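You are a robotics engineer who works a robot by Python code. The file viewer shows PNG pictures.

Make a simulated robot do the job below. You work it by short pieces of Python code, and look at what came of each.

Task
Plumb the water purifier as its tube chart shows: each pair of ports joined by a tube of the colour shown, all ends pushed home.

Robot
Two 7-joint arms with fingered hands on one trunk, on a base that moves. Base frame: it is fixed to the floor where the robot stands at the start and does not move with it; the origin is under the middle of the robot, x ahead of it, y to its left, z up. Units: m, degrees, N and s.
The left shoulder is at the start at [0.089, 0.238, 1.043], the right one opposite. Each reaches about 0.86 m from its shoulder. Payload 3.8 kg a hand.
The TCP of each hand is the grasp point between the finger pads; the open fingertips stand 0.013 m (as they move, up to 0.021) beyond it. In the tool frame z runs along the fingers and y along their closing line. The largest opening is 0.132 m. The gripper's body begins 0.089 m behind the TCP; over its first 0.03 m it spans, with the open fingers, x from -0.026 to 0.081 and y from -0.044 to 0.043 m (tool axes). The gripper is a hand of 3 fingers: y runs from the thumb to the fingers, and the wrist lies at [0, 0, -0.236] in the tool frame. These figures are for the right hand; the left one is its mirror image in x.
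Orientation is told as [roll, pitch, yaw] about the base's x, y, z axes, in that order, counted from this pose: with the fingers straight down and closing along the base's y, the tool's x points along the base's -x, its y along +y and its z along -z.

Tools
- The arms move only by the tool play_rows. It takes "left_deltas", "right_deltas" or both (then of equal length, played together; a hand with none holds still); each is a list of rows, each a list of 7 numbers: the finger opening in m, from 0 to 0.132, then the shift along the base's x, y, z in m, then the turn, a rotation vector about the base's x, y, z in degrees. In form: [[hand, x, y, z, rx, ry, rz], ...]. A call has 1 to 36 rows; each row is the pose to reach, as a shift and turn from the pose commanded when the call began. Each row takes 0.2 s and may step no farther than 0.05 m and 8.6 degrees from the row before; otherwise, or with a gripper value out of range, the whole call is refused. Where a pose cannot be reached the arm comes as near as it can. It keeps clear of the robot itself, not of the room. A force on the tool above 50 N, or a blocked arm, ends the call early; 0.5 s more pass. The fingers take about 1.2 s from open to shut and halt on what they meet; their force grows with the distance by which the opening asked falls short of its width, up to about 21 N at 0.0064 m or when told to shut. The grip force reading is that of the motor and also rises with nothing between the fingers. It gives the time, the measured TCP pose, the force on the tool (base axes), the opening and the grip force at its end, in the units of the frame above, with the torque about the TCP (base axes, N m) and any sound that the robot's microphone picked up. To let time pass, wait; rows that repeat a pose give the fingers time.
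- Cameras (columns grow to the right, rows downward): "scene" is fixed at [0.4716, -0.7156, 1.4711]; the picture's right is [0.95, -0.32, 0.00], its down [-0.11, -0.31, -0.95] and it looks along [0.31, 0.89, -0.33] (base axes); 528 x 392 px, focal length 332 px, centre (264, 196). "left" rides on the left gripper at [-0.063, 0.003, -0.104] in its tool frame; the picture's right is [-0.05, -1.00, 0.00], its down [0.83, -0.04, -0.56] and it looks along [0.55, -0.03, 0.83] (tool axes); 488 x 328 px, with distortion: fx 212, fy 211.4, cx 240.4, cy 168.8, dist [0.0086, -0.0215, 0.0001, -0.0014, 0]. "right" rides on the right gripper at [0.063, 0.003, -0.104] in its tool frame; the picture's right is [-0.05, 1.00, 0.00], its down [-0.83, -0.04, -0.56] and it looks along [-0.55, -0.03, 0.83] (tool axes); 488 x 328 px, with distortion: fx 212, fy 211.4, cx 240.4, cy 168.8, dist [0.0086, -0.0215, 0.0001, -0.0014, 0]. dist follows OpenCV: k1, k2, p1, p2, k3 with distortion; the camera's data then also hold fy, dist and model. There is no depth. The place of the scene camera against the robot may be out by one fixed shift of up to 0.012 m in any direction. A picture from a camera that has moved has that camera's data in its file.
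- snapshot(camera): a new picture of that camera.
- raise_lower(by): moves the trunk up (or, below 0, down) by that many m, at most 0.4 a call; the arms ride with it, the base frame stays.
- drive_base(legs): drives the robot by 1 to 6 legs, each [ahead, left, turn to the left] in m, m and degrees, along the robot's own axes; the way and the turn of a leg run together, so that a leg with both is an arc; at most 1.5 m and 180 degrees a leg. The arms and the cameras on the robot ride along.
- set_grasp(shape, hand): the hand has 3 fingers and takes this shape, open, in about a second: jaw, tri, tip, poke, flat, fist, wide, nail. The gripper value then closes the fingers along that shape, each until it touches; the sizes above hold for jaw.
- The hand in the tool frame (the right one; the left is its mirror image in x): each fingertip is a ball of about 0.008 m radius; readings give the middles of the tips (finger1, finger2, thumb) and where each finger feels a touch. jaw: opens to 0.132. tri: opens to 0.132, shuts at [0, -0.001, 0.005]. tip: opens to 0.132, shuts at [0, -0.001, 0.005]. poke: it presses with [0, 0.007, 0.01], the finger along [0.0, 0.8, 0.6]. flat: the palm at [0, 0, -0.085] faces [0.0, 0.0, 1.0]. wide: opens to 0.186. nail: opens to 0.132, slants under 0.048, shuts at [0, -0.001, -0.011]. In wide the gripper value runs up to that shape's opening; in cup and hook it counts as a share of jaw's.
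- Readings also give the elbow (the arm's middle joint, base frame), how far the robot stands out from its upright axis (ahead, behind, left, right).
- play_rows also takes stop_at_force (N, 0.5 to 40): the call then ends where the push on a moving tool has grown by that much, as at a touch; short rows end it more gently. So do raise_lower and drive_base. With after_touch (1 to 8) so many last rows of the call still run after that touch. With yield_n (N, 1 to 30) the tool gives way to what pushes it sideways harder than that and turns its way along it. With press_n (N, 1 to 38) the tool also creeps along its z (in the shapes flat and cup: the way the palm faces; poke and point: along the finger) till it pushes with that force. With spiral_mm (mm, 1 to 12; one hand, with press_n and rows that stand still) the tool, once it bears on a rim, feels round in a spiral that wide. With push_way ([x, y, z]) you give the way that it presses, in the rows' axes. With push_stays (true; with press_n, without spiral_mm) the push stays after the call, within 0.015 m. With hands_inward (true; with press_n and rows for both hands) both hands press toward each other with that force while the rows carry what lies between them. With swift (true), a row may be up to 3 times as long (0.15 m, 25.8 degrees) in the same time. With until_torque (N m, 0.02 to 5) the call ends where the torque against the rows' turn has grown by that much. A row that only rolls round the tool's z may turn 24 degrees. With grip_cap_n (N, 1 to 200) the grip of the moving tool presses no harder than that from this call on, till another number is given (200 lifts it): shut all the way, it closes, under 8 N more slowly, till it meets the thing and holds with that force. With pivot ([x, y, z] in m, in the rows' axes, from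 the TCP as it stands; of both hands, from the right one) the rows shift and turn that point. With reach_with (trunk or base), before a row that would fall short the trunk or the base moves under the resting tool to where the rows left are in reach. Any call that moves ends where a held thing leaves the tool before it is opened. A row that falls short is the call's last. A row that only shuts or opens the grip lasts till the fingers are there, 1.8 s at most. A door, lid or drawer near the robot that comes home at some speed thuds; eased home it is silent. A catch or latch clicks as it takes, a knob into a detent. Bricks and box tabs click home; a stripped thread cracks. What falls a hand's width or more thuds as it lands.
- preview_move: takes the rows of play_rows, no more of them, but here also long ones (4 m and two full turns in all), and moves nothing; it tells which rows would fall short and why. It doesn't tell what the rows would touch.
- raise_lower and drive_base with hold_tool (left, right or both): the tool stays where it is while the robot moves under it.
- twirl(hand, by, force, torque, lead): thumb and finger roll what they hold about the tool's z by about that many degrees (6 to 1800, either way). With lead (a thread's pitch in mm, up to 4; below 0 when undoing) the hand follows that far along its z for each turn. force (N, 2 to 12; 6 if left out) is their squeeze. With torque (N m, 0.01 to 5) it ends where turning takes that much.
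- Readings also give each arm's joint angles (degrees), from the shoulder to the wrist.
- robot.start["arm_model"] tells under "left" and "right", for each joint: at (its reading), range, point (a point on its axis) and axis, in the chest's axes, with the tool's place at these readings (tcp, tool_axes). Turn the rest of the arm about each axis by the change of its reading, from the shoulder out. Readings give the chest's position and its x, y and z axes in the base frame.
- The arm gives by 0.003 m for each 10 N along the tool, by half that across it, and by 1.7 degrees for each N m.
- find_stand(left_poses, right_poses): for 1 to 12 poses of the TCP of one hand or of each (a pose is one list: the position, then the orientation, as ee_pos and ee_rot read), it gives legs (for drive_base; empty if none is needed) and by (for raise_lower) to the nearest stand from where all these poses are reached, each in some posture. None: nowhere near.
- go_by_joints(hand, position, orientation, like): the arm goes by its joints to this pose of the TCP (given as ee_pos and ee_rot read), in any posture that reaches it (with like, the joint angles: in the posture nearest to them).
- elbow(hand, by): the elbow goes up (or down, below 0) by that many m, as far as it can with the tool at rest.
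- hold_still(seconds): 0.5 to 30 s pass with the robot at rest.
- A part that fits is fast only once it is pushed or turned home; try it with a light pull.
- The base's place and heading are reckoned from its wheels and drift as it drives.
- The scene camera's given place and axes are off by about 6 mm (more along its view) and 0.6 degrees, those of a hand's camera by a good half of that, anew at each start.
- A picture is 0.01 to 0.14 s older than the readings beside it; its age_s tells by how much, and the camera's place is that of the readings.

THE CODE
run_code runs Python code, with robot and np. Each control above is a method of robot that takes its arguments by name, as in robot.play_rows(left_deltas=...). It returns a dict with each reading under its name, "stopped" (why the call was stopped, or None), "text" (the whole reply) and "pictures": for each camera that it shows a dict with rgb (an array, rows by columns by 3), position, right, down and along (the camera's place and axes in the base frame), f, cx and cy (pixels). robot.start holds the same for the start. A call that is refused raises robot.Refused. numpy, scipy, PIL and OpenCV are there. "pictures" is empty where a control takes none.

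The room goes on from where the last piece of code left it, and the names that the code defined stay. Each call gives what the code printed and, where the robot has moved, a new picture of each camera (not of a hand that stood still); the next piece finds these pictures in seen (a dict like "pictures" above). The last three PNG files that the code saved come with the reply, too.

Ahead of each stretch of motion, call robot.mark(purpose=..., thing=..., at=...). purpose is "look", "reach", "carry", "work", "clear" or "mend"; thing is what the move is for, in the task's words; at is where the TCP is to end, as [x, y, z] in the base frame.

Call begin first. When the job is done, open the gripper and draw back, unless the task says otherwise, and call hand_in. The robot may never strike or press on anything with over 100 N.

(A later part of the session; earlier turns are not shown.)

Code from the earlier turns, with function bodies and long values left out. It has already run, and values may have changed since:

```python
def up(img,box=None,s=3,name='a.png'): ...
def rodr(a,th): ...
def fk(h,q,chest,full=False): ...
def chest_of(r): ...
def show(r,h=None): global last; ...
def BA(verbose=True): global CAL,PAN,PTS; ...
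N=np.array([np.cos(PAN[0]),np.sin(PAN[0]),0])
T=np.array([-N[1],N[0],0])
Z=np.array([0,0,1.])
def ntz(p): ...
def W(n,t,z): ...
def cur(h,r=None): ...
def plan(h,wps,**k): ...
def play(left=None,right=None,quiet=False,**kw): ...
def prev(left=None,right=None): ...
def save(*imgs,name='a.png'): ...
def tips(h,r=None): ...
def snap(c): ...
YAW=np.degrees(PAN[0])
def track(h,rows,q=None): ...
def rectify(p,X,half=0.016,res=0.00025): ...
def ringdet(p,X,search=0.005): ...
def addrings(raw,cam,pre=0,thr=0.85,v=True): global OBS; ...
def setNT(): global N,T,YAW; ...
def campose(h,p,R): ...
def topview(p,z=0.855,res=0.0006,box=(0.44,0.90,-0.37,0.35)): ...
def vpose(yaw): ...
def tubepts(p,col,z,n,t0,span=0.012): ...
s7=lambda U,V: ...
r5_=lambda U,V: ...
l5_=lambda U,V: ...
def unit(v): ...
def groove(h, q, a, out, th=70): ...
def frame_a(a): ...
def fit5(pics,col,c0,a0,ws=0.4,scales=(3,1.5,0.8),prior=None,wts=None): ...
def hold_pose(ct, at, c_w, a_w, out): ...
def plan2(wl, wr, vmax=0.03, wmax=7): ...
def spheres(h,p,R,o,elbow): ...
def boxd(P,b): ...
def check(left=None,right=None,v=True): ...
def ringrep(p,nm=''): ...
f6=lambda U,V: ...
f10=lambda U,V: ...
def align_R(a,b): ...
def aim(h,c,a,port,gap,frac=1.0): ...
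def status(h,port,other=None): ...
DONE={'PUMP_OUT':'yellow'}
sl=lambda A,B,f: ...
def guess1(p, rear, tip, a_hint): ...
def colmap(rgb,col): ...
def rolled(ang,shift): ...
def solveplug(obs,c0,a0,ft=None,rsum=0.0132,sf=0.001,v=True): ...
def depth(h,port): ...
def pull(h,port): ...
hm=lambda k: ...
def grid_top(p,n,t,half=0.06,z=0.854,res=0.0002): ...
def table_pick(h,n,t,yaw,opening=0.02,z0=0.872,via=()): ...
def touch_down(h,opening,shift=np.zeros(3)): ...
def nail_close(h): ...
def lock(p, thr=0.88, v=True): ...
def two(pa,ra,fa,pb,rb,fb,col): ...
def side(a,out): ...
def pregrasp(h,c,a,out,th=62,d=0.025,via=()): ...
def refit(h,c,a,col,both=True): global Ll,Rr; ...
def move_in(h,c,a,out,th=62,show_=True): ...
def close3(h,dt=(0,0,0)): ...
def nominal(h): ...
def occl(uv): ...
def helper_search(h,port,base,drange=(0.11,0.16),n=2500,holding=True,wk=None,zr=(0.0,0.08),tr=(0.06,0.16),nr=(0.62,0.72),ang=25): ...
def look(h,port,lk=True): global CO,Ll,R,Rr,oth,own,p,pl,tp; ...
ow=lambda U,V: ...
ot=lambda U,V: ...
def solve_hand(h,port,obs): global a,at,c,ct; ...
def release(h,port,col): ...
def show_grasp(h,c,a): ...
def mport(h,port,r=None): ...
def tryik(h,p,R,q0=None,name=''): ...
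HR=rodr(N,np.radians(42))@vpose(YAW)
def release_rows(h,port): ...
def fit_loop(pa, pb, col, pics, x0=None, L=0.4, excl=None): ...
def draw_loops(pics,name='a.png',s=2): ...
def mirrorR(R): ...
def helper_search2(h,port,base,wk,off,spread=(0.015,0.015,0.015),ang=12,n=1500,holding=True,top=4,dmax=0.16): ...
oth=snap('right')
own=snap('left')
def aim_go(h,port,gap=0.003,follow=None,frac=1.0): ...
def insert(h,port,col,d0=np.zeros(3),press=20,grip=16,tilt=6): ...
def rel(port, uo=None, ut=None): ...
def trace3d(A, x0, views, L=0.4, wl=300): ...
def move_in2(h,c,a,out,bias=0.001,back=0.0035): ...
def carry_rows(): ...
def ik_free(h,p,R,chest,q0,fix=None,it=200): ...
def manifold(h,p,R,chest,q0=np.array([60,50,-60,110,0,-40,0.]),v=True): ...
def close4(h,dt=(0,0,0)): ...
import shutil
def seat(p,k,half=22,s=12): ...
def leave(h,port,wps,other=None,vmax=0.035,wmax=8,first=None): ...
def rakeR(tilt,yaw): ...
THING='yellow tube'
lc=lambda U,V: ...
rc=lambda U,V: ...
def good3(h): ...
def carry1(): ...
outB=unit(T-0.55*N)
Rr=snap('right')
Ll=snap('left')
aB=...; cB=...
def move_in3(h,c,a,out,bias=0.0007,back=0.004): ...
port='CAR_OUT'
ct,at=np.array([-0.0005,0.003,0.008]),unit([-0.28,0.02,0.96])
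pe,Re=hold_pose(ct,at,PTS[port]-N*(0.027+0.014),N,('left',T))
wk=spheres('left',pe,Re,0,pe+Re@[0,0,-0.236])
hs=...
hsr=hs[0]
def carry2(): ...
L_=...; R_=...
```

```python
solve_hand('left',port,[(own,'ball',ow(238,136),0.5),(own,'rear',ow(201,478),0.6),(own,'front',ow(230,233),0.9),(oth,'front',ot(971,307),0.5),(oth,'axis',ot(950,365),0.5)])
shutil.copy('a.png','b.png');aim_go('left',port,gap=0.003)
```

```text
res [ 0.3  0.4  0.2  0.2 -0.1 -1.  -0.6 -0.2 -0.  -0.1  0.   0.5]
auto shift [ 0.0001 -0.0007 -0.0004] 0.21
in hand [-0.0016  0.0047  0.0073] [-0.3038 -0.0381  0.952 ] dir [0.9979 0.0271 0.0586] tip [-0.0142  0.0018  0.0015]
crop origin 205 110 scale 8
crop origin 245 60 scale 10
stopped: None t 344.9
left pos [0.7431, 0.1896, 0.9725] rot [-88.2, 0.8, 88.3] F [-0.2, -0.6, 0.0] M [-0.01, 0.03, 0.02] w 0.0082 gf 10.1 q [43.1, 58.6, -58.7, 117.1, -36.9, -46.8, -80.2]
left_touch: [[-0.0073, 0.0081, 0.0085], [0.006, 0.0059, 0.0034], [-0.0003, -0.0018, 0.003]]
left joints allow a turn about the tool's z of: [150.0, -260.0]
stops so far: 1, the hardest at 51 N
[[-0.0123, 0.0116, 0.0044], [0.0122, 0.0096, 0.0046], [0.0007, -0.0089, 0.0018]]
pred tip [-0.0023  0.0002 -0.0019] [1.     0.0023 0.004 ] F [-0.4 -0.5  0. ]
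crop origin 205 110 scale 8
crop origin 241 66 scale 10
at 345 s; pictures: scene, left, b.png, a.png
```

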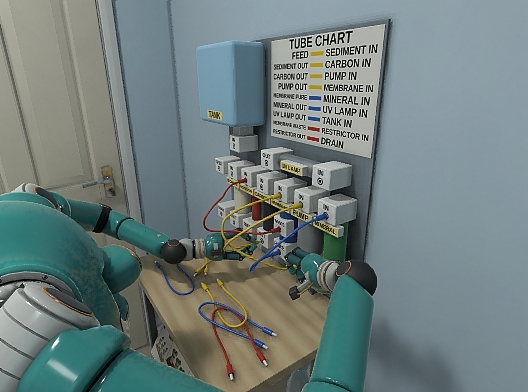

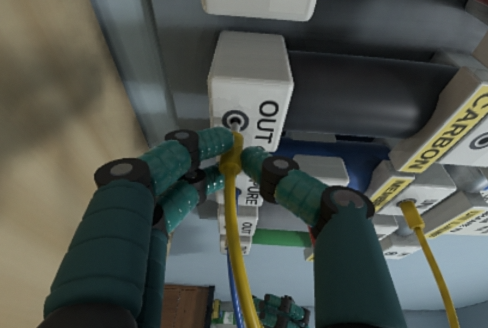

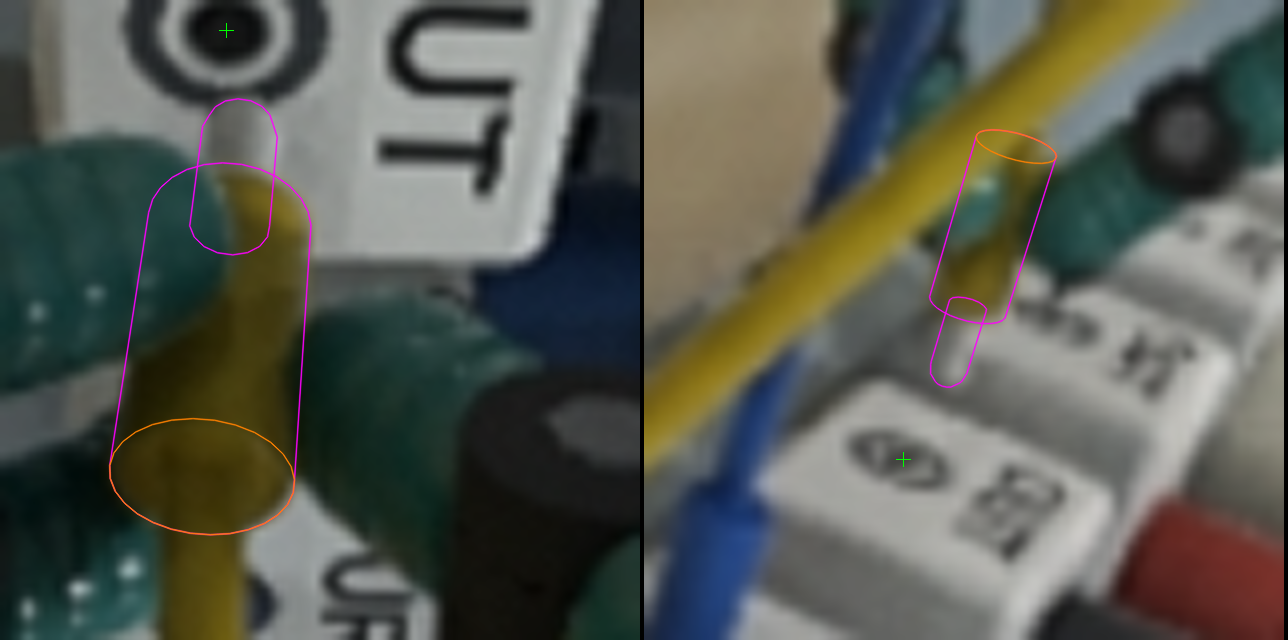

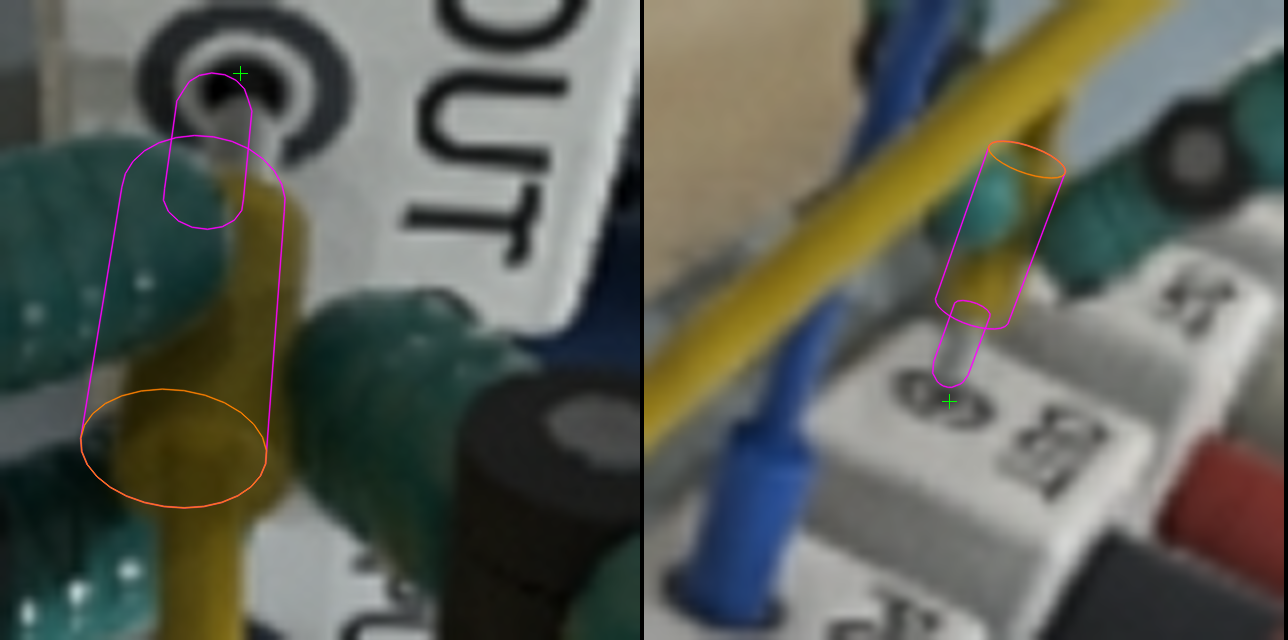

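```python
solve_hand('left',port,[(own,'ball',ow(240,140),0.5),(own,'rear',ow(202,478),0.6),(own,'front',ow(230,236),0.9),(oth,'front',ot(978,311),0.5),(oth,'axis',ot(958,365),0.5)])
rel(port,ow(245,89),ot(943,398))
```

```text
res [-0.6  0.4 -0.4 -0.1 -0.3 -1.1  0.9 -0.2  0.8  1.8 -0.2 -1.1]
auto shift [ 0.0002 -0.0012 -0.0008] 0.194
in hand [0.0001 0.0027 0.0064] [-0.283  -0.0429  0.9582] dir [ 0.9998 -0.0194  0.0088] tip [-0.0036 -0.0018  0.0002]
crop origin 205 110 scale 8
crop origin 241 66 scale 10
hole by own [-0.     -0.0015  0.0004] tip vs it [-0.0036 -0.0002 -0.0002]
hole by other [-0.      0.0001 -0.0014] tip vs it [-0.0036 -0.0019  0.0016]
at 345 s; pictures: a.png
```

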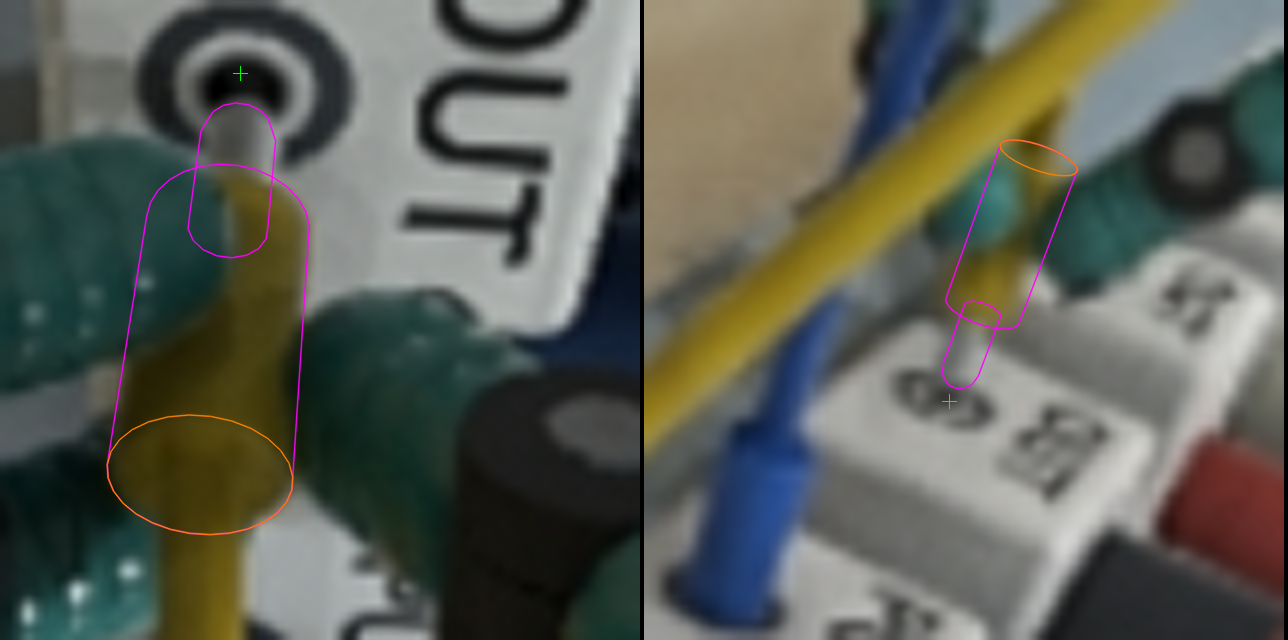

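```python
ok=insert('left',port,'yellow',d0=W(0,0.0003,0.0),tilt=6);print(ok)
look('left',port,lk=False)
```

```text
stopped: stopped in row 5 (left hand): the force on the tool changed by as much as was asked; the commanded pose now lies on the row's line, as far along as the tool got t 346.8
left pos [0.7516, 0.1937, 0.974] rot [-88.3, 0.6, 88.5] F [2.1, -0.1, -0.2] M [0.02, 0.04, 0.02] w 0.0082 gf 9.8 q [43.9, 58.0, -58.4, 115.2, -36.6, -45.6, -80.0]
left_touch: [[-0.0065, 0.0081, 0.0078], [0.0059, 0.006, 0.0028], [-0.0001, -0.0017, 0.0029]]
left joints allow a turn about the tool's z of: [150.0, -260.0]
stops so far: 1, the hardest at 51 N
stopped in row 5 (left hand): the force on the tool changed by as much as was asked; the commanded pose now lies on the row's line, as far along as the tool got
depth [ 0.0057 -0.      0.0018] [[-0.0123, 0.0116, 0.0044], [0.0112, 0.0075, 0.0042], [0.0007, -0.0089, 0.0018]]
F [ 2.  -0.7 -0.2] Mport [0.033 0.036 0.036]
stopped: None t 349.1
left pos [0.7618, 0.1937, 0.975] rot [-88.2, 0.6, 93.9] F [-17.5, -3.0, 2.2] M [-0.06, 0.14, 0.08] w 0.0082 gf 15.5 q [45.7, 53.8, -58.8, 113.6, -33.9, -52.7, -83.7]
left_mean force: [-15.58, -3.56, 1.46]
left_touch: [[-0.0066, 0.0095, 0.0083], [0.0057, 0.0075, 0.0004], [0.0001, -0.001, 0.0015]]
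right_mean force: [0.04, 0.15, 0.05]
left joints allow a turn about the tool's z of: [150.0, -240.0]
heard: snap
stops so far: 1, the hardest at 51 N
depth [0.0156 0.0003 0.0027] [[-0.0123, 0.0116, 0.0044], [0.0112, 0.006, 0.003], [0.0001, -0.0073, 0.0004]]
F [-17.7   1.9   2.2] Mport [-0.031  0.103  0.032]
stopped: None t 350.5
left pos [0.7603, 0.1939, 0.9752] rot [-88.6, 0.5, 94.3] F [4.1, -0.1, 0.9] M [0.01, -0.02, 0.08] w 0.0063 gf 12.6 q [44.9, 53.9, -58.6, 114.5, -34.9, -53.5, -83.8]
left_mean force: [1.54, -0.59, 1.7]
left_touch: [[-0.0075, 0.0086, 0.0079], [0.0055, 0.007, 0.0005], [0.0001, -0.0002, 0.0018]]
right_mean force: [-0.07, -0.19, -0.16]
left joints allow a turn about the tool's z of: [150.0, -240.0]
stops so far: 1, the hardest at 51 N
pulled: depth [0.0142 0.0011 0.0032] F [ 3.9 -1.2  0.9]
True
lock 1 [ 0.1 -0.1  0.4 -0.4  0.5  0.2]
pred tip [0.0142 0.0011 0.0032] [0.9962 0.0853 0.017 ] F [ 3.9 -1.2  0.9]
crop origin 205 110 scale 8
crop origin 239 75 scale 10
at 351 s; pictures: scene, left, a.png
```

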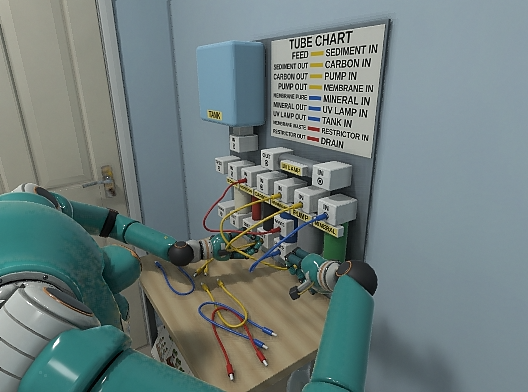

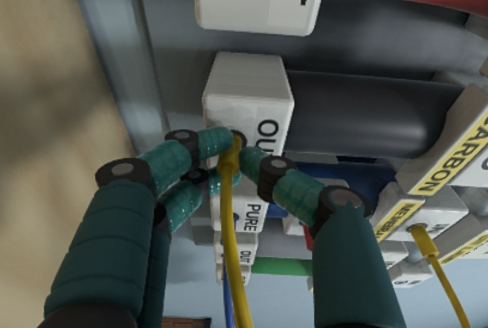

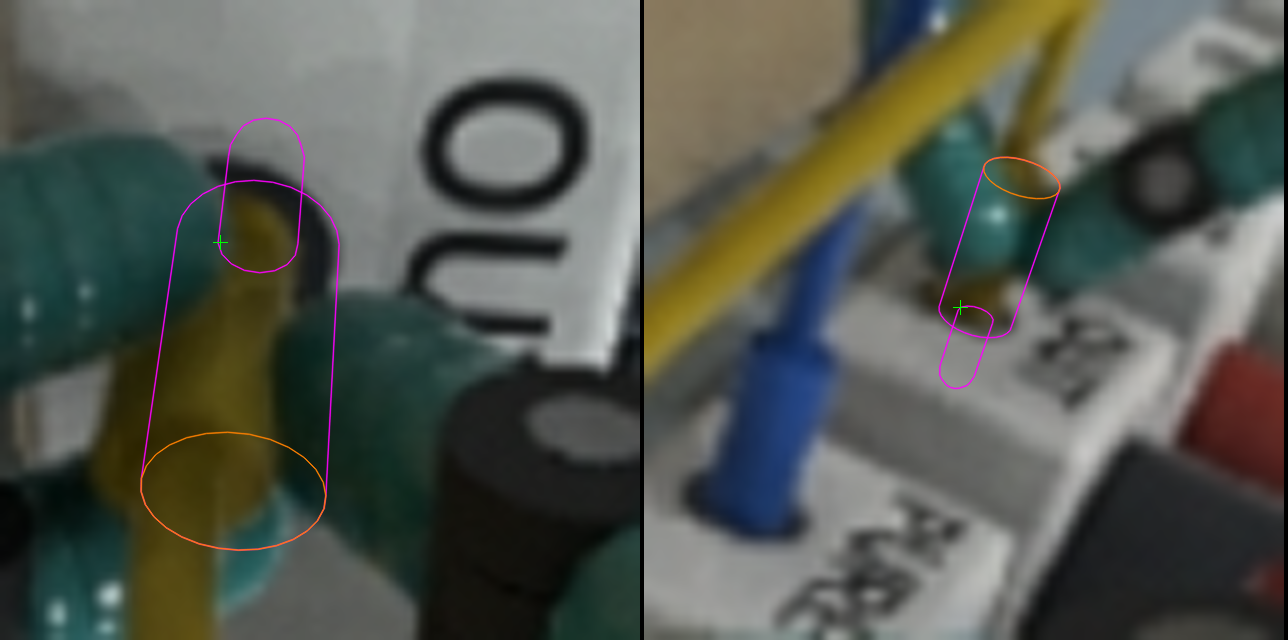

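```python
print([l for l in last['text'].split('\n') if l.startswith(('robot x','stands','chest','trunk'))]);ch=chest_of(last)
print([ntz(fk(h,np.array(last[h+'_joint angles']),ch,True)[2][1]).round(3) for h in ('left','right')])
S=snap('scene');save(topview(S,0.856,0.0005,(0.46,0.76,-0.38,0.08)))
```

```text
['trunk travel left (down, up): [-0.475, 0.007]', 'robot x, y, heading: [0.2391, -0.1133, 15.7]', 'stands out: [0.604, 0.28, 0.528, 0.53]', 'chest position: [0.2307, -0.1182, 1.1765]', 'chest axes: [[0.9499, 0.2704, -0.1565], [-0.2738, 0.9618, 0.0001], [0.1505, 0.0427, 0.9877]]']
[array([0.224, 0.064, 1.177]), array([ 0.226, -0.418,  1.178])]
at 351 s; pictures: a.png
```

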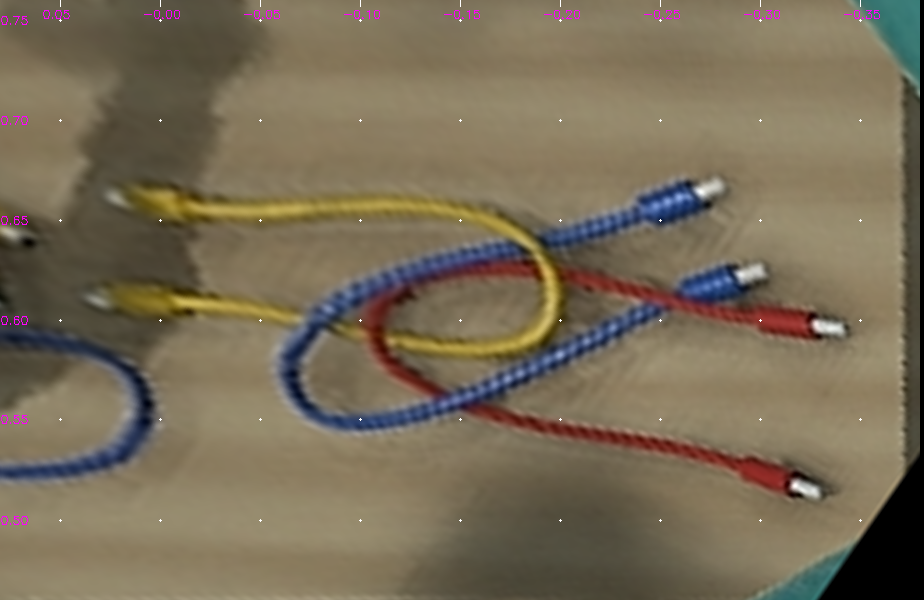

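```python
THING='blue tube';pL,RL=cur('left');pR,RR=cur('right');Rg=groove('left',W(0.53,0.14,1.0),unit(-Z+0.1*N),unit(T+0.3*N),62)[1];Rv=vpose(YAW+25);g=W(0.556,-0.075,0.885)
wl=[(W(0.725,0.03,0.955),sl(RL,Rg,0.08),0.03),(W(0.665,0.085,0.94),sl(RL,Rg,0.35),0.03),(W(0.60,0.13,0.95),sl(RL,Rg,0.75),0.03)]
wr=[(pR+W(-0.01,-0.025,-0.015),RR,0.0),(W(0.62,-0.29,0.95),sl(RR,Rv,0.4),0.01),(W(0.545,-0.19,0.92),sl(RR,Rv,0.85),0.02),(g,Rv,0.022)]
rows=leave('left',port,wl,wr);check(**rows);r=prev(**rows)
if 'every row' in r['text']:
    DONE[port]='yellow';robot.mark(purpose='reach',thing=THING,at=W(0.556,-0.075,0.847).tolist())
    r=play(**rows);Rr=snap('right');Ll=snap('left');print([ntz(t) for t in tips('right')])
    save(grid_top(Rr,0.57,-0.08,half=0.06),grid_top(Ll,0.57,-0.08,half=0.06))
```

```text
sleeve in tool [-0.001   0.0055  0.0059]
left end q [  77.  105.  -85.  125.  110.  -35. -171.] ok True min|j6| 19.0 {'low': (0.019, 'kn', 0)} {'low': (0.004, 'tip', 0)}
right end q [ 85.  13. -69.  92.  75. -95. -22.] ok True min|j6| 61.0 {'table': (0.034, 'kn', 15)} {}
rows 16 hand-hand (0.131, 'tip', 'kn', 15) TCP dist max/end 0.33 0.22
16 rows: every row is in reach
left fingertips at the last pose, as now bent (base frame): [[0.532, 0.298, 0.936], [0.534, 0.276, 0.948], [0.546, 0.289, 0.95]]
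right fingertips at the last pose, as now bent (base frame): [[0.544, 0.074, 0.898], [0.562, 0.09, 0.897], [0.559, 0.075, 0.899]]
stopped: None t 354.3
left pos [0.5389, 0.2893, 0.9504] rot [-27.6, 19.3, 84.5] F [-0.3, -0.6, -0.6] M [-0.02, -0.02, -0.01] w 0.0304 gf 0.1 q [73.9, 105.3, -82.4, 124.8, 110.5, -35.1, -171.8]
right pos [0.5551, 0.0777, 0.8852] rot [-0.1, 0.4, 41.2] F [1.0, 0.0, -0.6] M [-0.01, 0.0, 0.02] w 0.021 gf 0.0 q [83.6, 13.1, -68.2, 91.8, 74.1, -95.8, -22.9]
left joints allow a turn about the tool's z of: [0.0, -340.0]
right joints allow a turn about the tool's z of: [200.0, -150.0]
stops so far: 1, the hardest at 51 N
[array([ 0.5367, -0.0644,  0.8963]), array([ 0.5577, -0.055 ,  0.8949]), array([ 0.5636, -0.0947,  0.8973])]
at 354 s; pictures: scene, right, left, a.png
```

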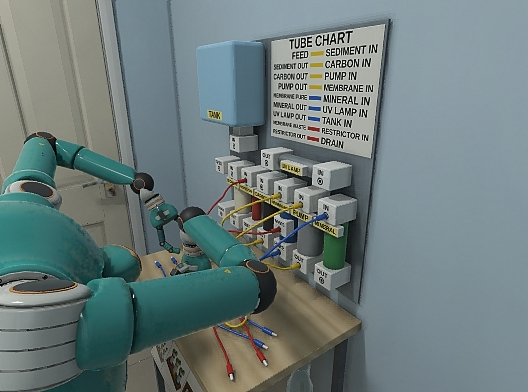

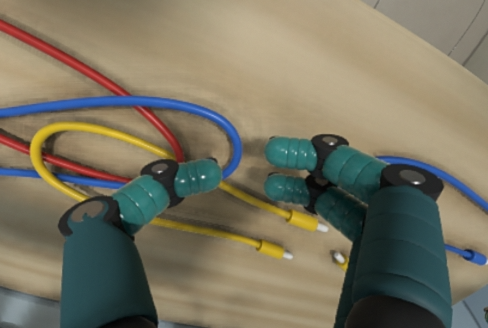

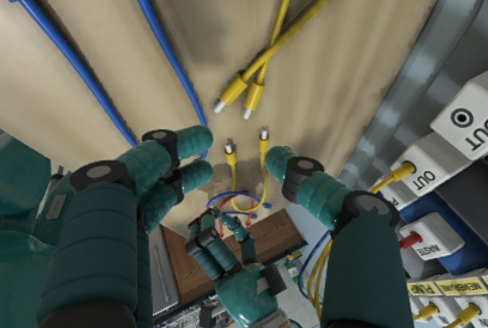

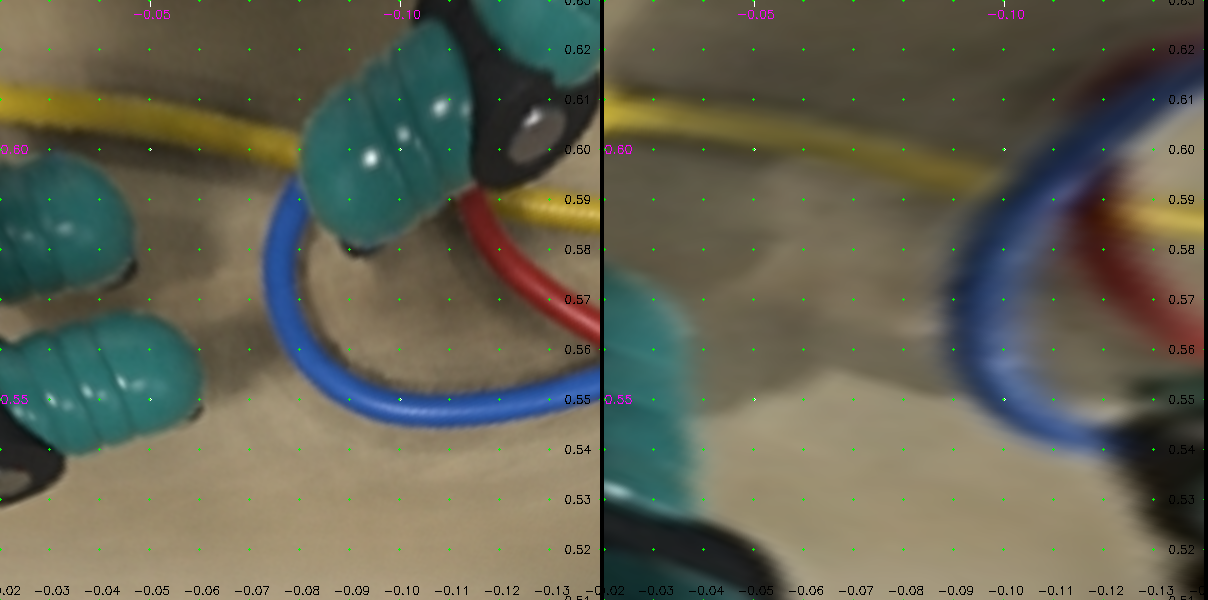

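```python
pR,RR=cur('right');g=W(0.5545,-0.0805,0.856);d=g-pR
rows=plan('right',[(g+Z*0.016,RR,0.021),(g,RR,0.021)],vmax=0.011);w=rows[-1][1:]
r=play(right=rows+[[0.012]+w,[0]+w,[0]+w],grip_cap_n=7);print(r['right_fingertips'])
```

```text
stopped: None t 357.8
right pos [0.5556, 0.0748, 0.8565] rot [0.0, 0.3, 41.2] F [-0.9, 0.3, 0.6] M [-0.01, 0.01, 0.02] w 0.0 gf 6.7 q [81.0, 13.0, -70.5, 91.1, 71.4, -93.3, -23.7]
left_mean force: [-0.11, -0.02, 0.16]
right_mean force: [0.21, 0.08, -0.06]
right joints allow a turn about the tool's z of: [210.0, -150.0]
stops so far: 1, the hardest at 51 N
[[0.0124, 0.0049, -0.0101], [-0.0118, 0.0067, -0.0096], [0.0001, -0.0099, -0.01]]
at 358 s; pictures: scene, right
```

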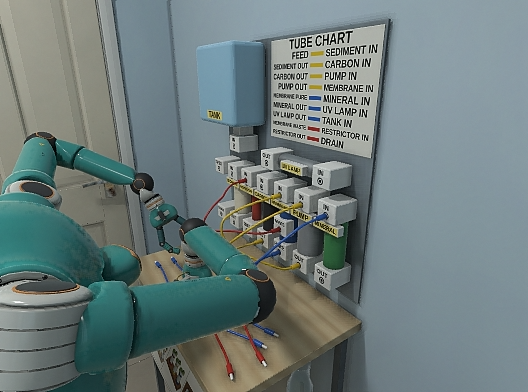

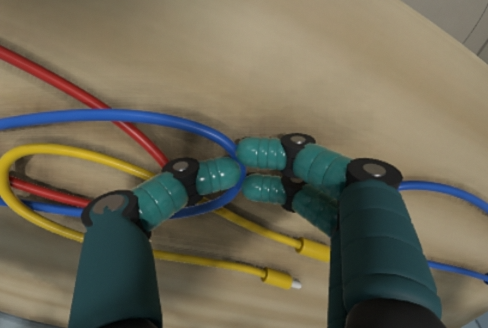

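```python
pR,RR=cur('right')
rows=plan('right',[(W(0.545,-0.065,0.90),RR,0),(W(0.525,-0.04,0.99),sl(RR,HR,0.3),0),(W(0.515,-0.06,1.10),sl(RR,HR,0.7),0)],vmax=0.018)
check(right=rows);r=prev(right=rows)
if 'every row' in r['text']:
    robot.mark(purpose='carry',thing=THING,at=W(0.53,-0.345,1.2).tolist());r=play(right=rows);print(r['right_fingertips'])
S=snap('scene');Ll=snap('left');up(S['rgb'],(150,200,340,392),5,'s.png');up(Ll['rgb'],(150,100,370,328),4,'l.png');
```

```text
right end q [ 86.  22. -39. 112.  87. -95.   4.] ok True min|j6| 94.0 {'table': (0.015, 'kn', 0)} {'table': (0.002, 'tip', 0)}
rows 16 hand-hand (0.127, 'tip', 'kn', 3) TCP dist max/end 0.256 0.256
16 rows: every row is in reach
right fingertips at the last pose, as now bent (base frame): [[0.5, 0.079, 1.111], [0.522, 0.089, 1.112], [0.517, 0.071, 1.104]]
stopped: None t 361.5
right pos [0.5115, 0.083, 1.0999] rot [29.3, -1.7, 23.2] F [0.2, 0.1, -0.1] M [-0.01, 0.04, -0.01] w 0.0 gf 7.1 q [86.1, 22.6, -40.2, 112.6, 86.8, -93.8, 4.3]
right joints allow a turn about the tool's z of: [170.0, -170.0]
stops so far: 1, the hardest at 51 N
[[0.0124, 0.0049, -0.0101], [-0.0118, 0.0067, -0.0096], [0.0001, -0.0095, -0.0108]]
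at 362 s; pictures: scene, right, s.png, l.png
```

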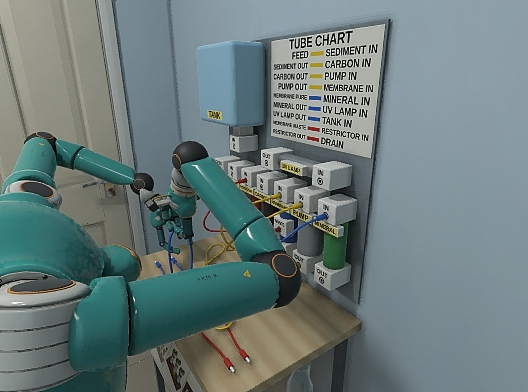

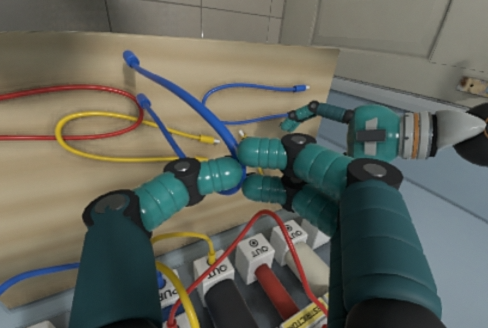

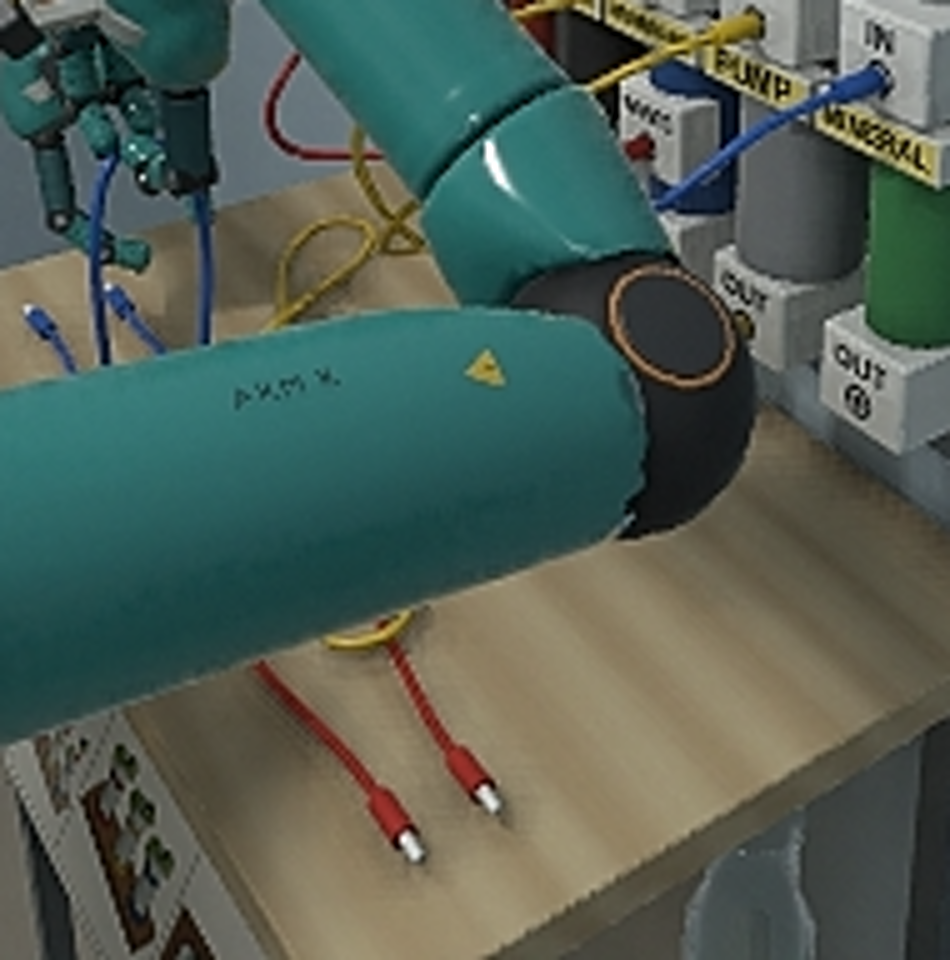

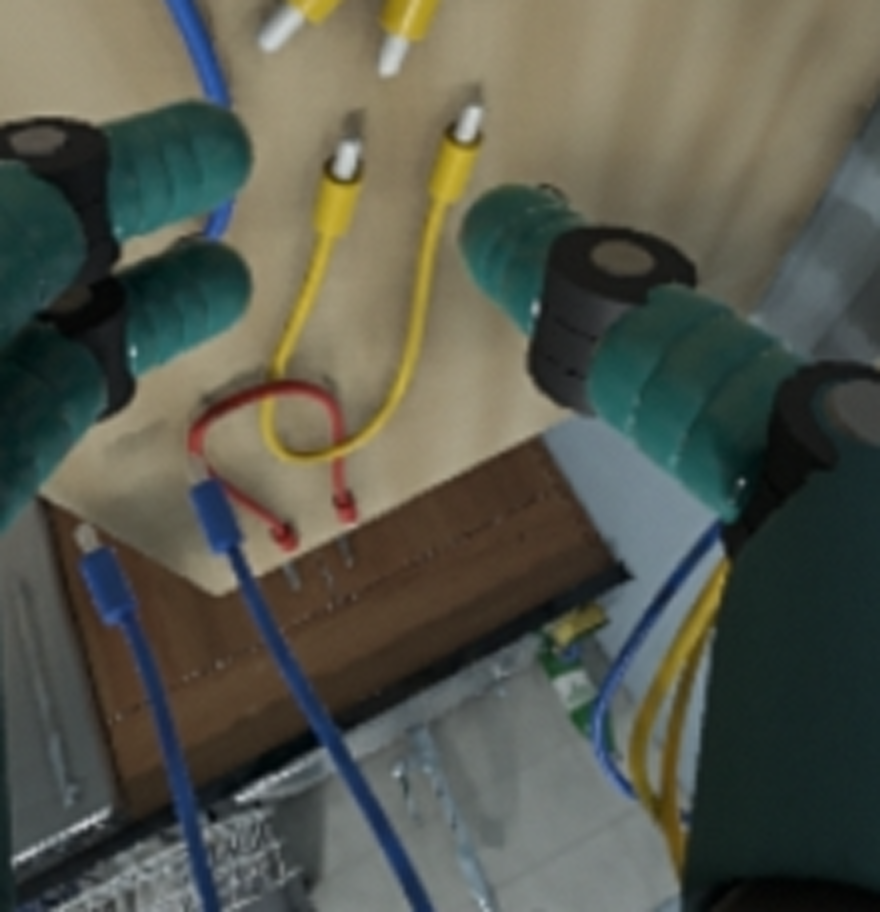

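```python
pR,RR=cur('right');pL,RL=cur('left')
wr=[(W(0.51,-0.2,1.175),sl(RR,HR,0.7),0),(W(0.52,-0.31,1.2),HR,0),(W(0.54,-0.35,1.2),HR,0)]
wl=[(W(0.545,-0.01,0.97),sl(RL,Rg,0.9),0.03),(W(0.53,-0.15,0.99),Rg,0.03),(W(0.555,-0.275,1.0),Rg,0.03)]
L_,R_=plan2(wl,wr,vmax=0.034,wmax=7);check(L_,R_);r=prev(L_,R_)
if 'every row' in r['text']: r=play(left=L_,right=R_)
```

```text
left end q [ 102.   39.  -79.  110.   99.  -57. -107.] ok True min|j6| 38.0 {} {}
right end q [  62.   56.    5.  116.  119. -108.  -12.] ok True min|j6| 94.0 {} {}
rows 14 hand-hand (0.102, 'body', 'tip', 13) TCP dist max/end 0.277 0.214
14 rows: every row is in reach
left fingertips at the last pose, as now bent (base frame): [[0.587, -0.105, 0.987], [0.586, -0.126, 0.998], [0.633, -0.116, 0.998]]
right fingertips at the last pose, as now bent (base frame): [[0.604, -0.194, 1.211], [0.627, -0.187, 1.212], [0.619, -0.202, 1.202]]
stopped: None t 366.0
left pos [0.6077, -0.1125, 0.9976] rot [-6.1, 26.0, 86.3] F [0.0, 0.3, 0.4] M [0.02, 0.0, 0.02] w 0.0304 gf 0.1 q [103.9, 39.1, -81.5, 109.7, 100.4, -54.6, -107.8]
right pos [0.6154, -0.1885, 1.2002] rot [41.9, -0.3, 15.8] F [-0.6, 0.0, 0.1] M [0.0, 0.02, 0.01] w 0.0 gf 7.3 q [61.4, 64.4, -0.4, 116.3, 122.0, -99.6, -17.1]
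left joints allow a turn about the tool's z of: [60.0, -320.0]
right joints allow a turn about the tool's z of: [210.0, -160.0]
stops so far: 1, the hardest at 51 N
at 366 s; pictures: scene, right, left
```

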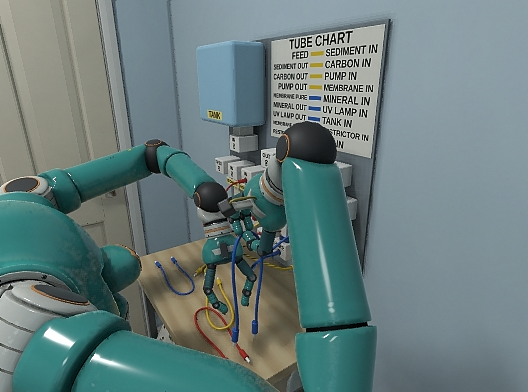

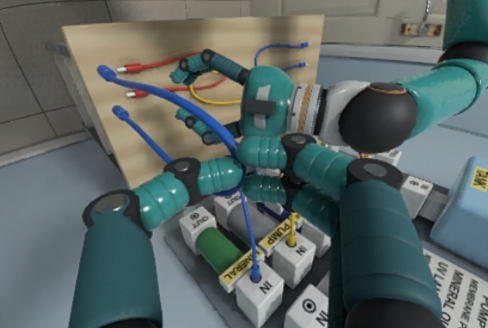

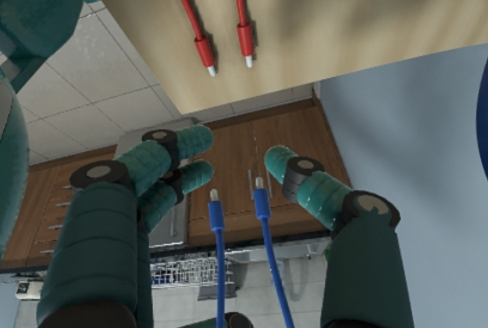

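```python
Rr=snap('right');Ll=snap('left');save(up(Ll['rgb'],(170,140,290,260),6),up(Rr['rgb'],(70,50,190,170),6))
```

```text
at 367 s; pictures: a.png
```

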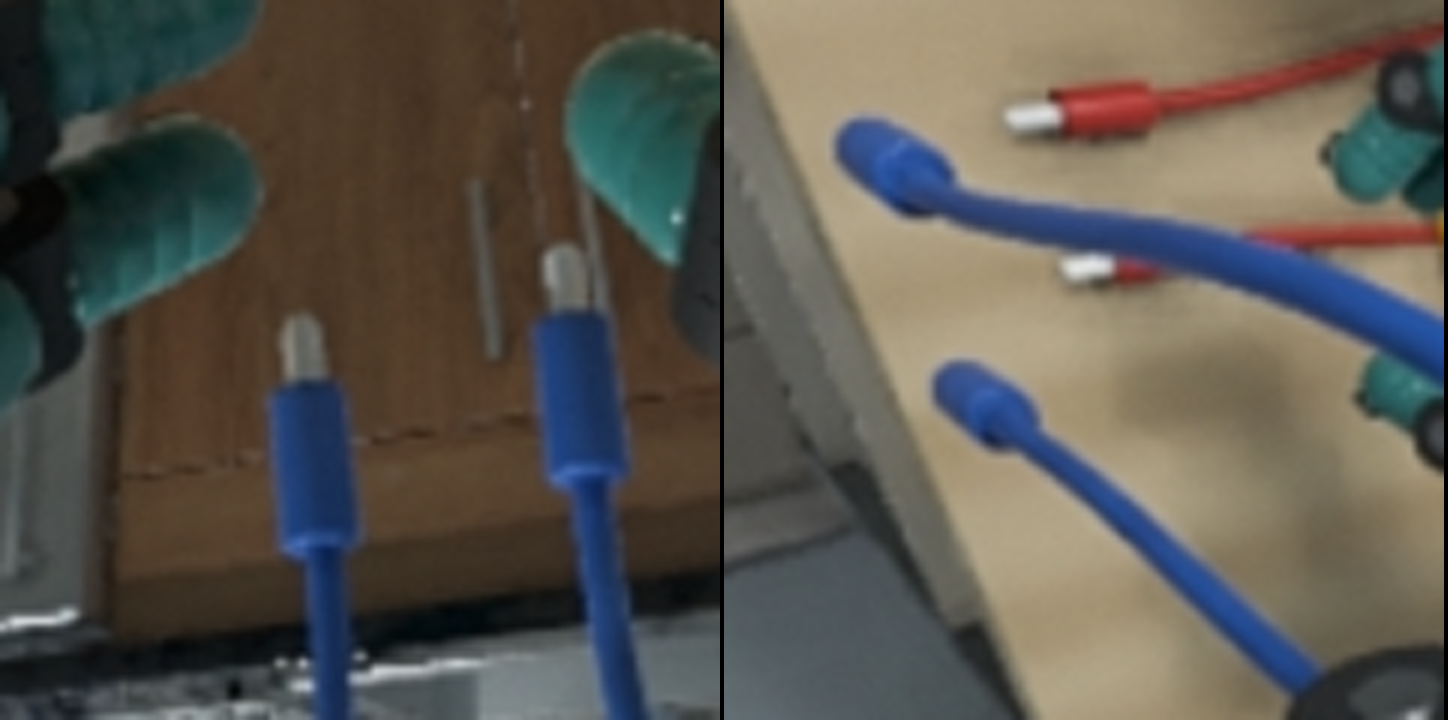

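```python
lc=lambda U,V:(170+U/6,140+V/6);rc=lambda U,V:(70+(U-724)/6,50+V/6)
cA,aA=two(Ll,lc(588,473),lc(570,320),Rr,rc(1003,417),rc(965,388),'blue')
cB,aB=two(Ll,lc(320,546),lc(308,390),Rr,rc(915,180),rc(868,147),'blue')
print(np.linalg.norm(cA-cur('right')[0]),np.linalg.norm(cB-cur('right')[0]))
outA=unit(T+0.75*N)
def move_in3(h,c,a,out,bias=0.0007,back=0.004,o1=0.028):
    pg,Rg=groove(h,c-a*back,a,out,th=58);pg=pg+side(a,out)*bias-Rg[:,1]*0.001
    robot.mark(purpose='reach',thing='end of the '+THING,at=pg.tolist())
    rows=plan(h,[(pg+side(a,out)*0.025,Rg,o1),(pg,Rg,0.018)],vmax=0.018,wmax=6);check(**{h:rows});r=prev(**{h:rows})
    if 'every row' in r['text']: r=play(**{h:rows});show_grasp(h,c,a)
move_in3('left',cA,aA,outA,o1=0.022)
```

```text
tri err [0.0001, 0.0001] [0.0, 0.0] len 0.0258 c [ 0.5575 -0.3701  0.9945] a [ 0.0519  0.028  -0.9983] 0.481
tri err [0.0002, 0.0002] [0.0004, 0.0004] len 0.0269 c [ 0.5129 -0.3702  0.999 ] a [-0.0332  0.0372 -0.9988] 0.505
0.20739906429537255 0.20413387067823197
left end q [ 103.   18.  -76.   79.  115.  -67. -140.] ok True min|j6| 56.0 {} {}
rows 7 hand-hand (0.032, 'body', 'tip', 6) TCP dist max/end 0.213 0.2
7 rows: every row is in reach
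left fingertips at the last pose, as now bent (base frame): [[0.623, -0.187, 0.993], [0.615, -0.207, 1.005], [0.663, -0.213, 1.001]]
stopped: None t 368.9
left pos [0.6407, -0.2035, 1.0062] rot [-1.6, 29.4, 68.3] F [0.9, 0.7, 0.7] M [0.0, 0.01, 0.03] w 0.0187 gf 0.1 q [102.9, 18.4, -75.0, 79.0, 115.0, -67.9, -140.0]
left joints allow a turn about the tool's z of: [30.0, -340.0]
stops so far: 1, the hardest at 51 N
plug in tool [-0.0021  0.0011  0.0108] [-0.559  -0.0293  0.8287] axis at tips [0.0021 0.0014] s -0.0076 0.454
crop origin 200 105 scale 6
crop origin 83 91 scale 10
at 369 s; pictures: scene, left, a.png
```

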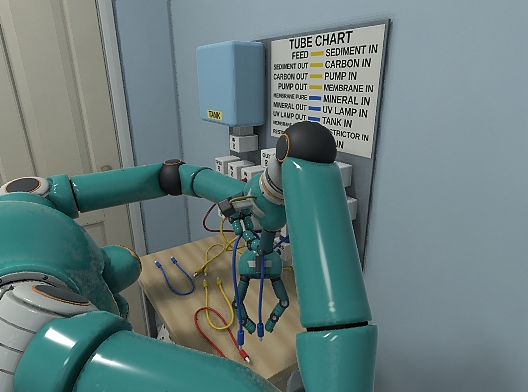

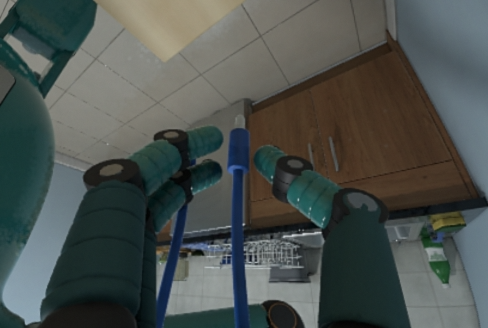

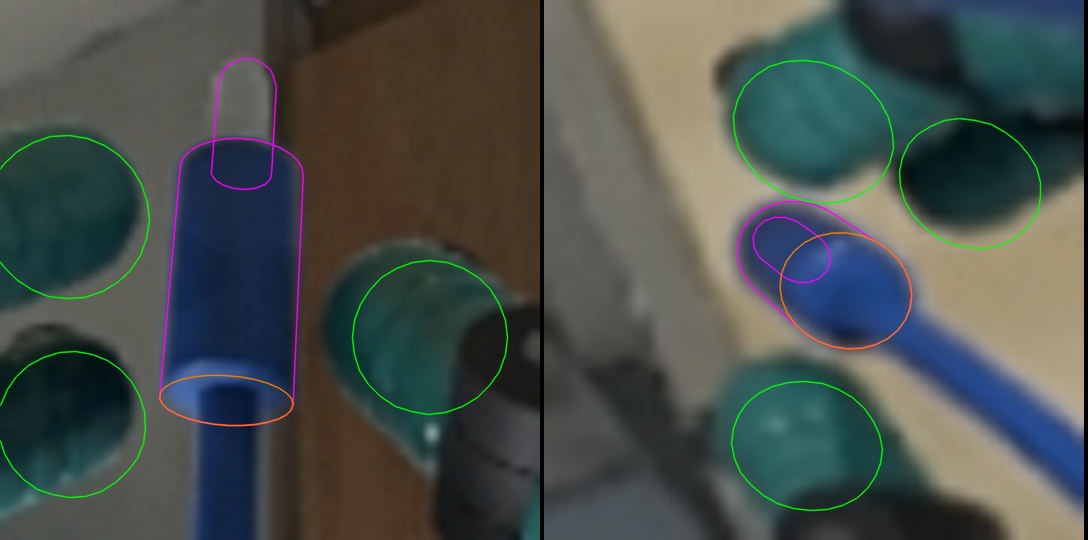

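```python
port='MIN_OUT';ct,at=np.array([-0.0005,0.003,0.008]),unit([-0.28,0.0,0.96])
pe,Re=hold_pose(ct,at,PTS[port]-N*(0.027+0.014),N,('left',unit(Z-0.1*T)))
wk=spheres('left',pe,Re,0,pe+Re@[0,0,-0.236])
hs=helper_search2('right',port,rodr(T,np.radians(-40))@HR,wk,(-0.115,-0.125,0.055),dmax=0.175);hsr=hs[0]
def carry1():
    pL,RL=cur('left');pR,RR=cur('right')
    wl=[(pL+W(0.035,0.02,-0.005),sl(RL,Re,0.3),0),(W(0.68,-0.31,0.975),sl(RL,Re,0.8),0),(pe-N*0.035,Re,0),(pe,Re,0)]
    wr=[(pR+W(0.03,-0.06,-0.05),sl(RR,hsr[1],0.3),0),(W(0.62,-0.435,1.07),sl(RR,hsr[1],0.75),0),(hsr[0]+W(-0.03,-0.005,0.005),hsr[1],0),(hsr[0],hsr[1],0)]
    L_,R_=plan2(wl,wr,vmax=0.03,wmax=7.5);return [[0]+r_[1:] for r_ in L_],R_
L_,R_=carry1();check(L_,R_);r=prev(L_,R_);print([t[2].round(2).tolist() for t in track('left',L_)][::3])
```

```text
helper [ 0.7   -0.427  1.04 ] z [ 0.5   0.68 -0.53] x [-0.71 -0.02 -0.7 ] clear 28 view 51 [[275.0, 84.0], [265.0, 95.0], [255.0, 107.0]] [ 29.  47.  11. 111.  84. -79. -81.]
helper [ 0.7   -0.431  1.034] z [ 0.51  0.73 -0.44] x [-0.7   0.06 -0.72] clear 30 view 51 [[269.0, 76.0], [258.0, 88.0], [248.0, 100.0]] [ 26.  44.  14. 109.  88. -77. -85.]
helper [ 0.701 -0.427  1.039] z [ 0.54  0.63 -0.56] x [-0.78  0.11 -0.62] clear 33 view 49 [[284.0, 76.0], [275.0, 89.0], [267.0, 102.0]] [ 29.  49.  10. 114.  81. -78. -67.]
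helper [ 0.702 -0.43   1.038] z [ 0.53  0.68 -0.51] x [-0.78  0.15 -0.61] clear 37 view 50 [[277.0, 70.0], [269.0, 84.0], [261.0, 98.0]] [ 28.  47.  12. 112.  84. -77. -70.]
left end q [ 125.   -3. -126.   86.   46.  -76. -132.] ok True min|j6| 69.0 {} {}
right end q [ 29.  46.  13. 111.  83. -81. -82.] ok True min|j6| 81.0 {} {}
rows 18 hand-hand (0.011, 'body', 'kn', 3) TCP dist max/end 0.191 0.158
18 rows: every row is in reach
left fingertips at the last pose, as now bent (base frame): [[0.81, -0.059, 0.981], [0.803, -0.059, 0.958], [0.815, -0.093, 0.966]]
right fingertips at the last pose, as now bent (base frame): [[0.776, -0.227, 1.038], [0.792, -0.221, 1.055], [0.793, -0.233, 1.04]]
[[0.55, 0.01, 1.22], [0.54, -0.02, 1.26], [0.53, -0.04, 1.29], [0.51, -0.07, 1.3], [0.5, -0.1, 1.3], [0.49, -0.12, 1.28]]
at 369 s; pictures: scene
```

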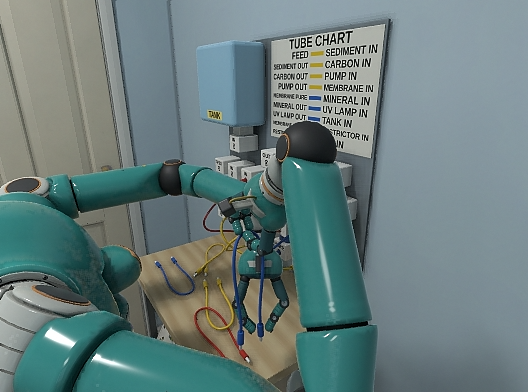

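```python
hsr=hs[1]
def carry1():
    pL,RL=cur('left');pR,RR=cur('right')
    wl=[(pL+W(0.04,0.015,0.0),sl(RL,Re,0.28),0),(W(0.68,-0.31,0.975),sl(RL,Re,0.8),0),(pe-N*0.035,Re,0),(pe,Re,0)]
    wr=[(pR+W(0.045,-0.095,-0.055),sl(RR,hsr[1],0.3),0),(W(0.635,-0.45,1.06),sl(RR,hsr[1],0.75),0),(hsr[0]+W(-0.03,-0.005,0.005),hsr[1],0),(hsr[0],hsr[1],0)]
    L_,R_=plan2(wl,wr,vmax=0.03,wmax=7.5);return [[0]+r_[1:] for r_ in L_],R_
L_,R_=carry1();check(L_,R_);r=prev(L_,R_)
if 'every row' in r['text']:
    close4('left',(-0.0012,-0.0008,0.0022));shutil.copy('a.png','b.png')
    if good3('left'):
        L_,R_=carry1();robot.mark(purpose='carry',thing='blue tube to MINERAL OUT',at=pe.tolist())
        r=play(left=L_,right=R_);print(r['left_fingertips']);look('left',port)
```

```text
left end q [ 125.   -3. -126.   86.   46.  -76. -132.] ok True min|j6| 69.0 {} {}
right end q [ 27.  41.  16. 110.  86. -80. -86.] ok True min|j6| 80.0 {} {}
rows 18 hand-hand (0.024, 'body', 'tip', 1) TCP dist max/end 0.189 0.16
18 rows: every row is in reach
left fingertips at the last pose, as now bent (base frame): [[0.81, -0.059, 0.981], [0.803, -0.059, 0.958], [0.815, -0.093, 0.966]]
right fingertips at the last pose, as now bent (base frame): [[0.777, -0.231, 1.032], [0.793, -0.227, 1.05], [0.794, -0.237, 1.033]]
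stopped: None t 370.9
left pos [0.6411, -0.2032, 1.0015] rot [-1.7, 29.2, 68.4] F [0.7, 0.4, -0.4] M [0.05, 0.01, -0.04] w 0.0085 gf 7.0 q [102.6, 18.2, -75.1, 78.7, 114.7, -67.7, -140.2]
left_mean force: [0.06, -0.03, -0.58]
left_touch: [[-0.006, 0.007, 0.0082], [0.0076, 0.0065, 0.0031], [0.0011, -0.0035, 0.0047]]
right_mean force: [0.08, 0.02, -0.42]
left joints allow a turn about the tool's z of: [30.0, -340.0]
stops so far: 1, the hardest at 51 N
[[-0.0124, 0.0095, 0.0038], [0.0118, 0.0108, 0.0045], [0.0007, -0.0111, 0.0029]]
crop origin 201 111 scale 7
grasp ok True
stopped: None t 374.9
left pos [0.8083, -0.0763, 0.9709] rot [20.6, -73.0, -3.8] F [0.3, 0.5, 0.4] M [-0.02, -0.03, -0.01] w 0.0022 gf 6.3 q [125.5, -3.4, -126.0, 85.6, 45.9, -76.1, -132.2]
right pos [0.7917, -0.2226, 1.0335] rot [51.0, -45.2, 11.2] F [-0.4, -1.0, -0.5] M [0.01, -0.02, -0.03] w 0.0 gf 7.0 q [25.9, 44.6, 13.9, 109.1, 88.4, -76.1, -85.4]
left_touch: [[-0.006, 0.0046, 0.0103], [0.007, 0.0068, 0.0053], [0.0011, -0.003, 0.0039]]
left joints allow a turn about the tool's z of: [50.0, -360.0]
right joints allow a turn about the tool's z of: [260.0, -80.0]
stops so far: 1, the hardest at 51 N
[[-0.0118, 0.0062, 0.0036], [0.012, 0.0103, 0.006], [-0.0004, -0.0088, 0.0032]]
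ring seen off by [-0.3 -0.7]
lock 3 [-0.2  0.3  0.2 -0.2 -0.1  0.6]
pred tip [-0.0116  0.0007  0.0005] [1.     0.0015 0.005 ] F [0.4 0.4 0.4]
crop origin 205 110 scale 8
crop origin 225 58 scale 10
at 375 s; pictures: scene, right, left, b.png, a.png
```

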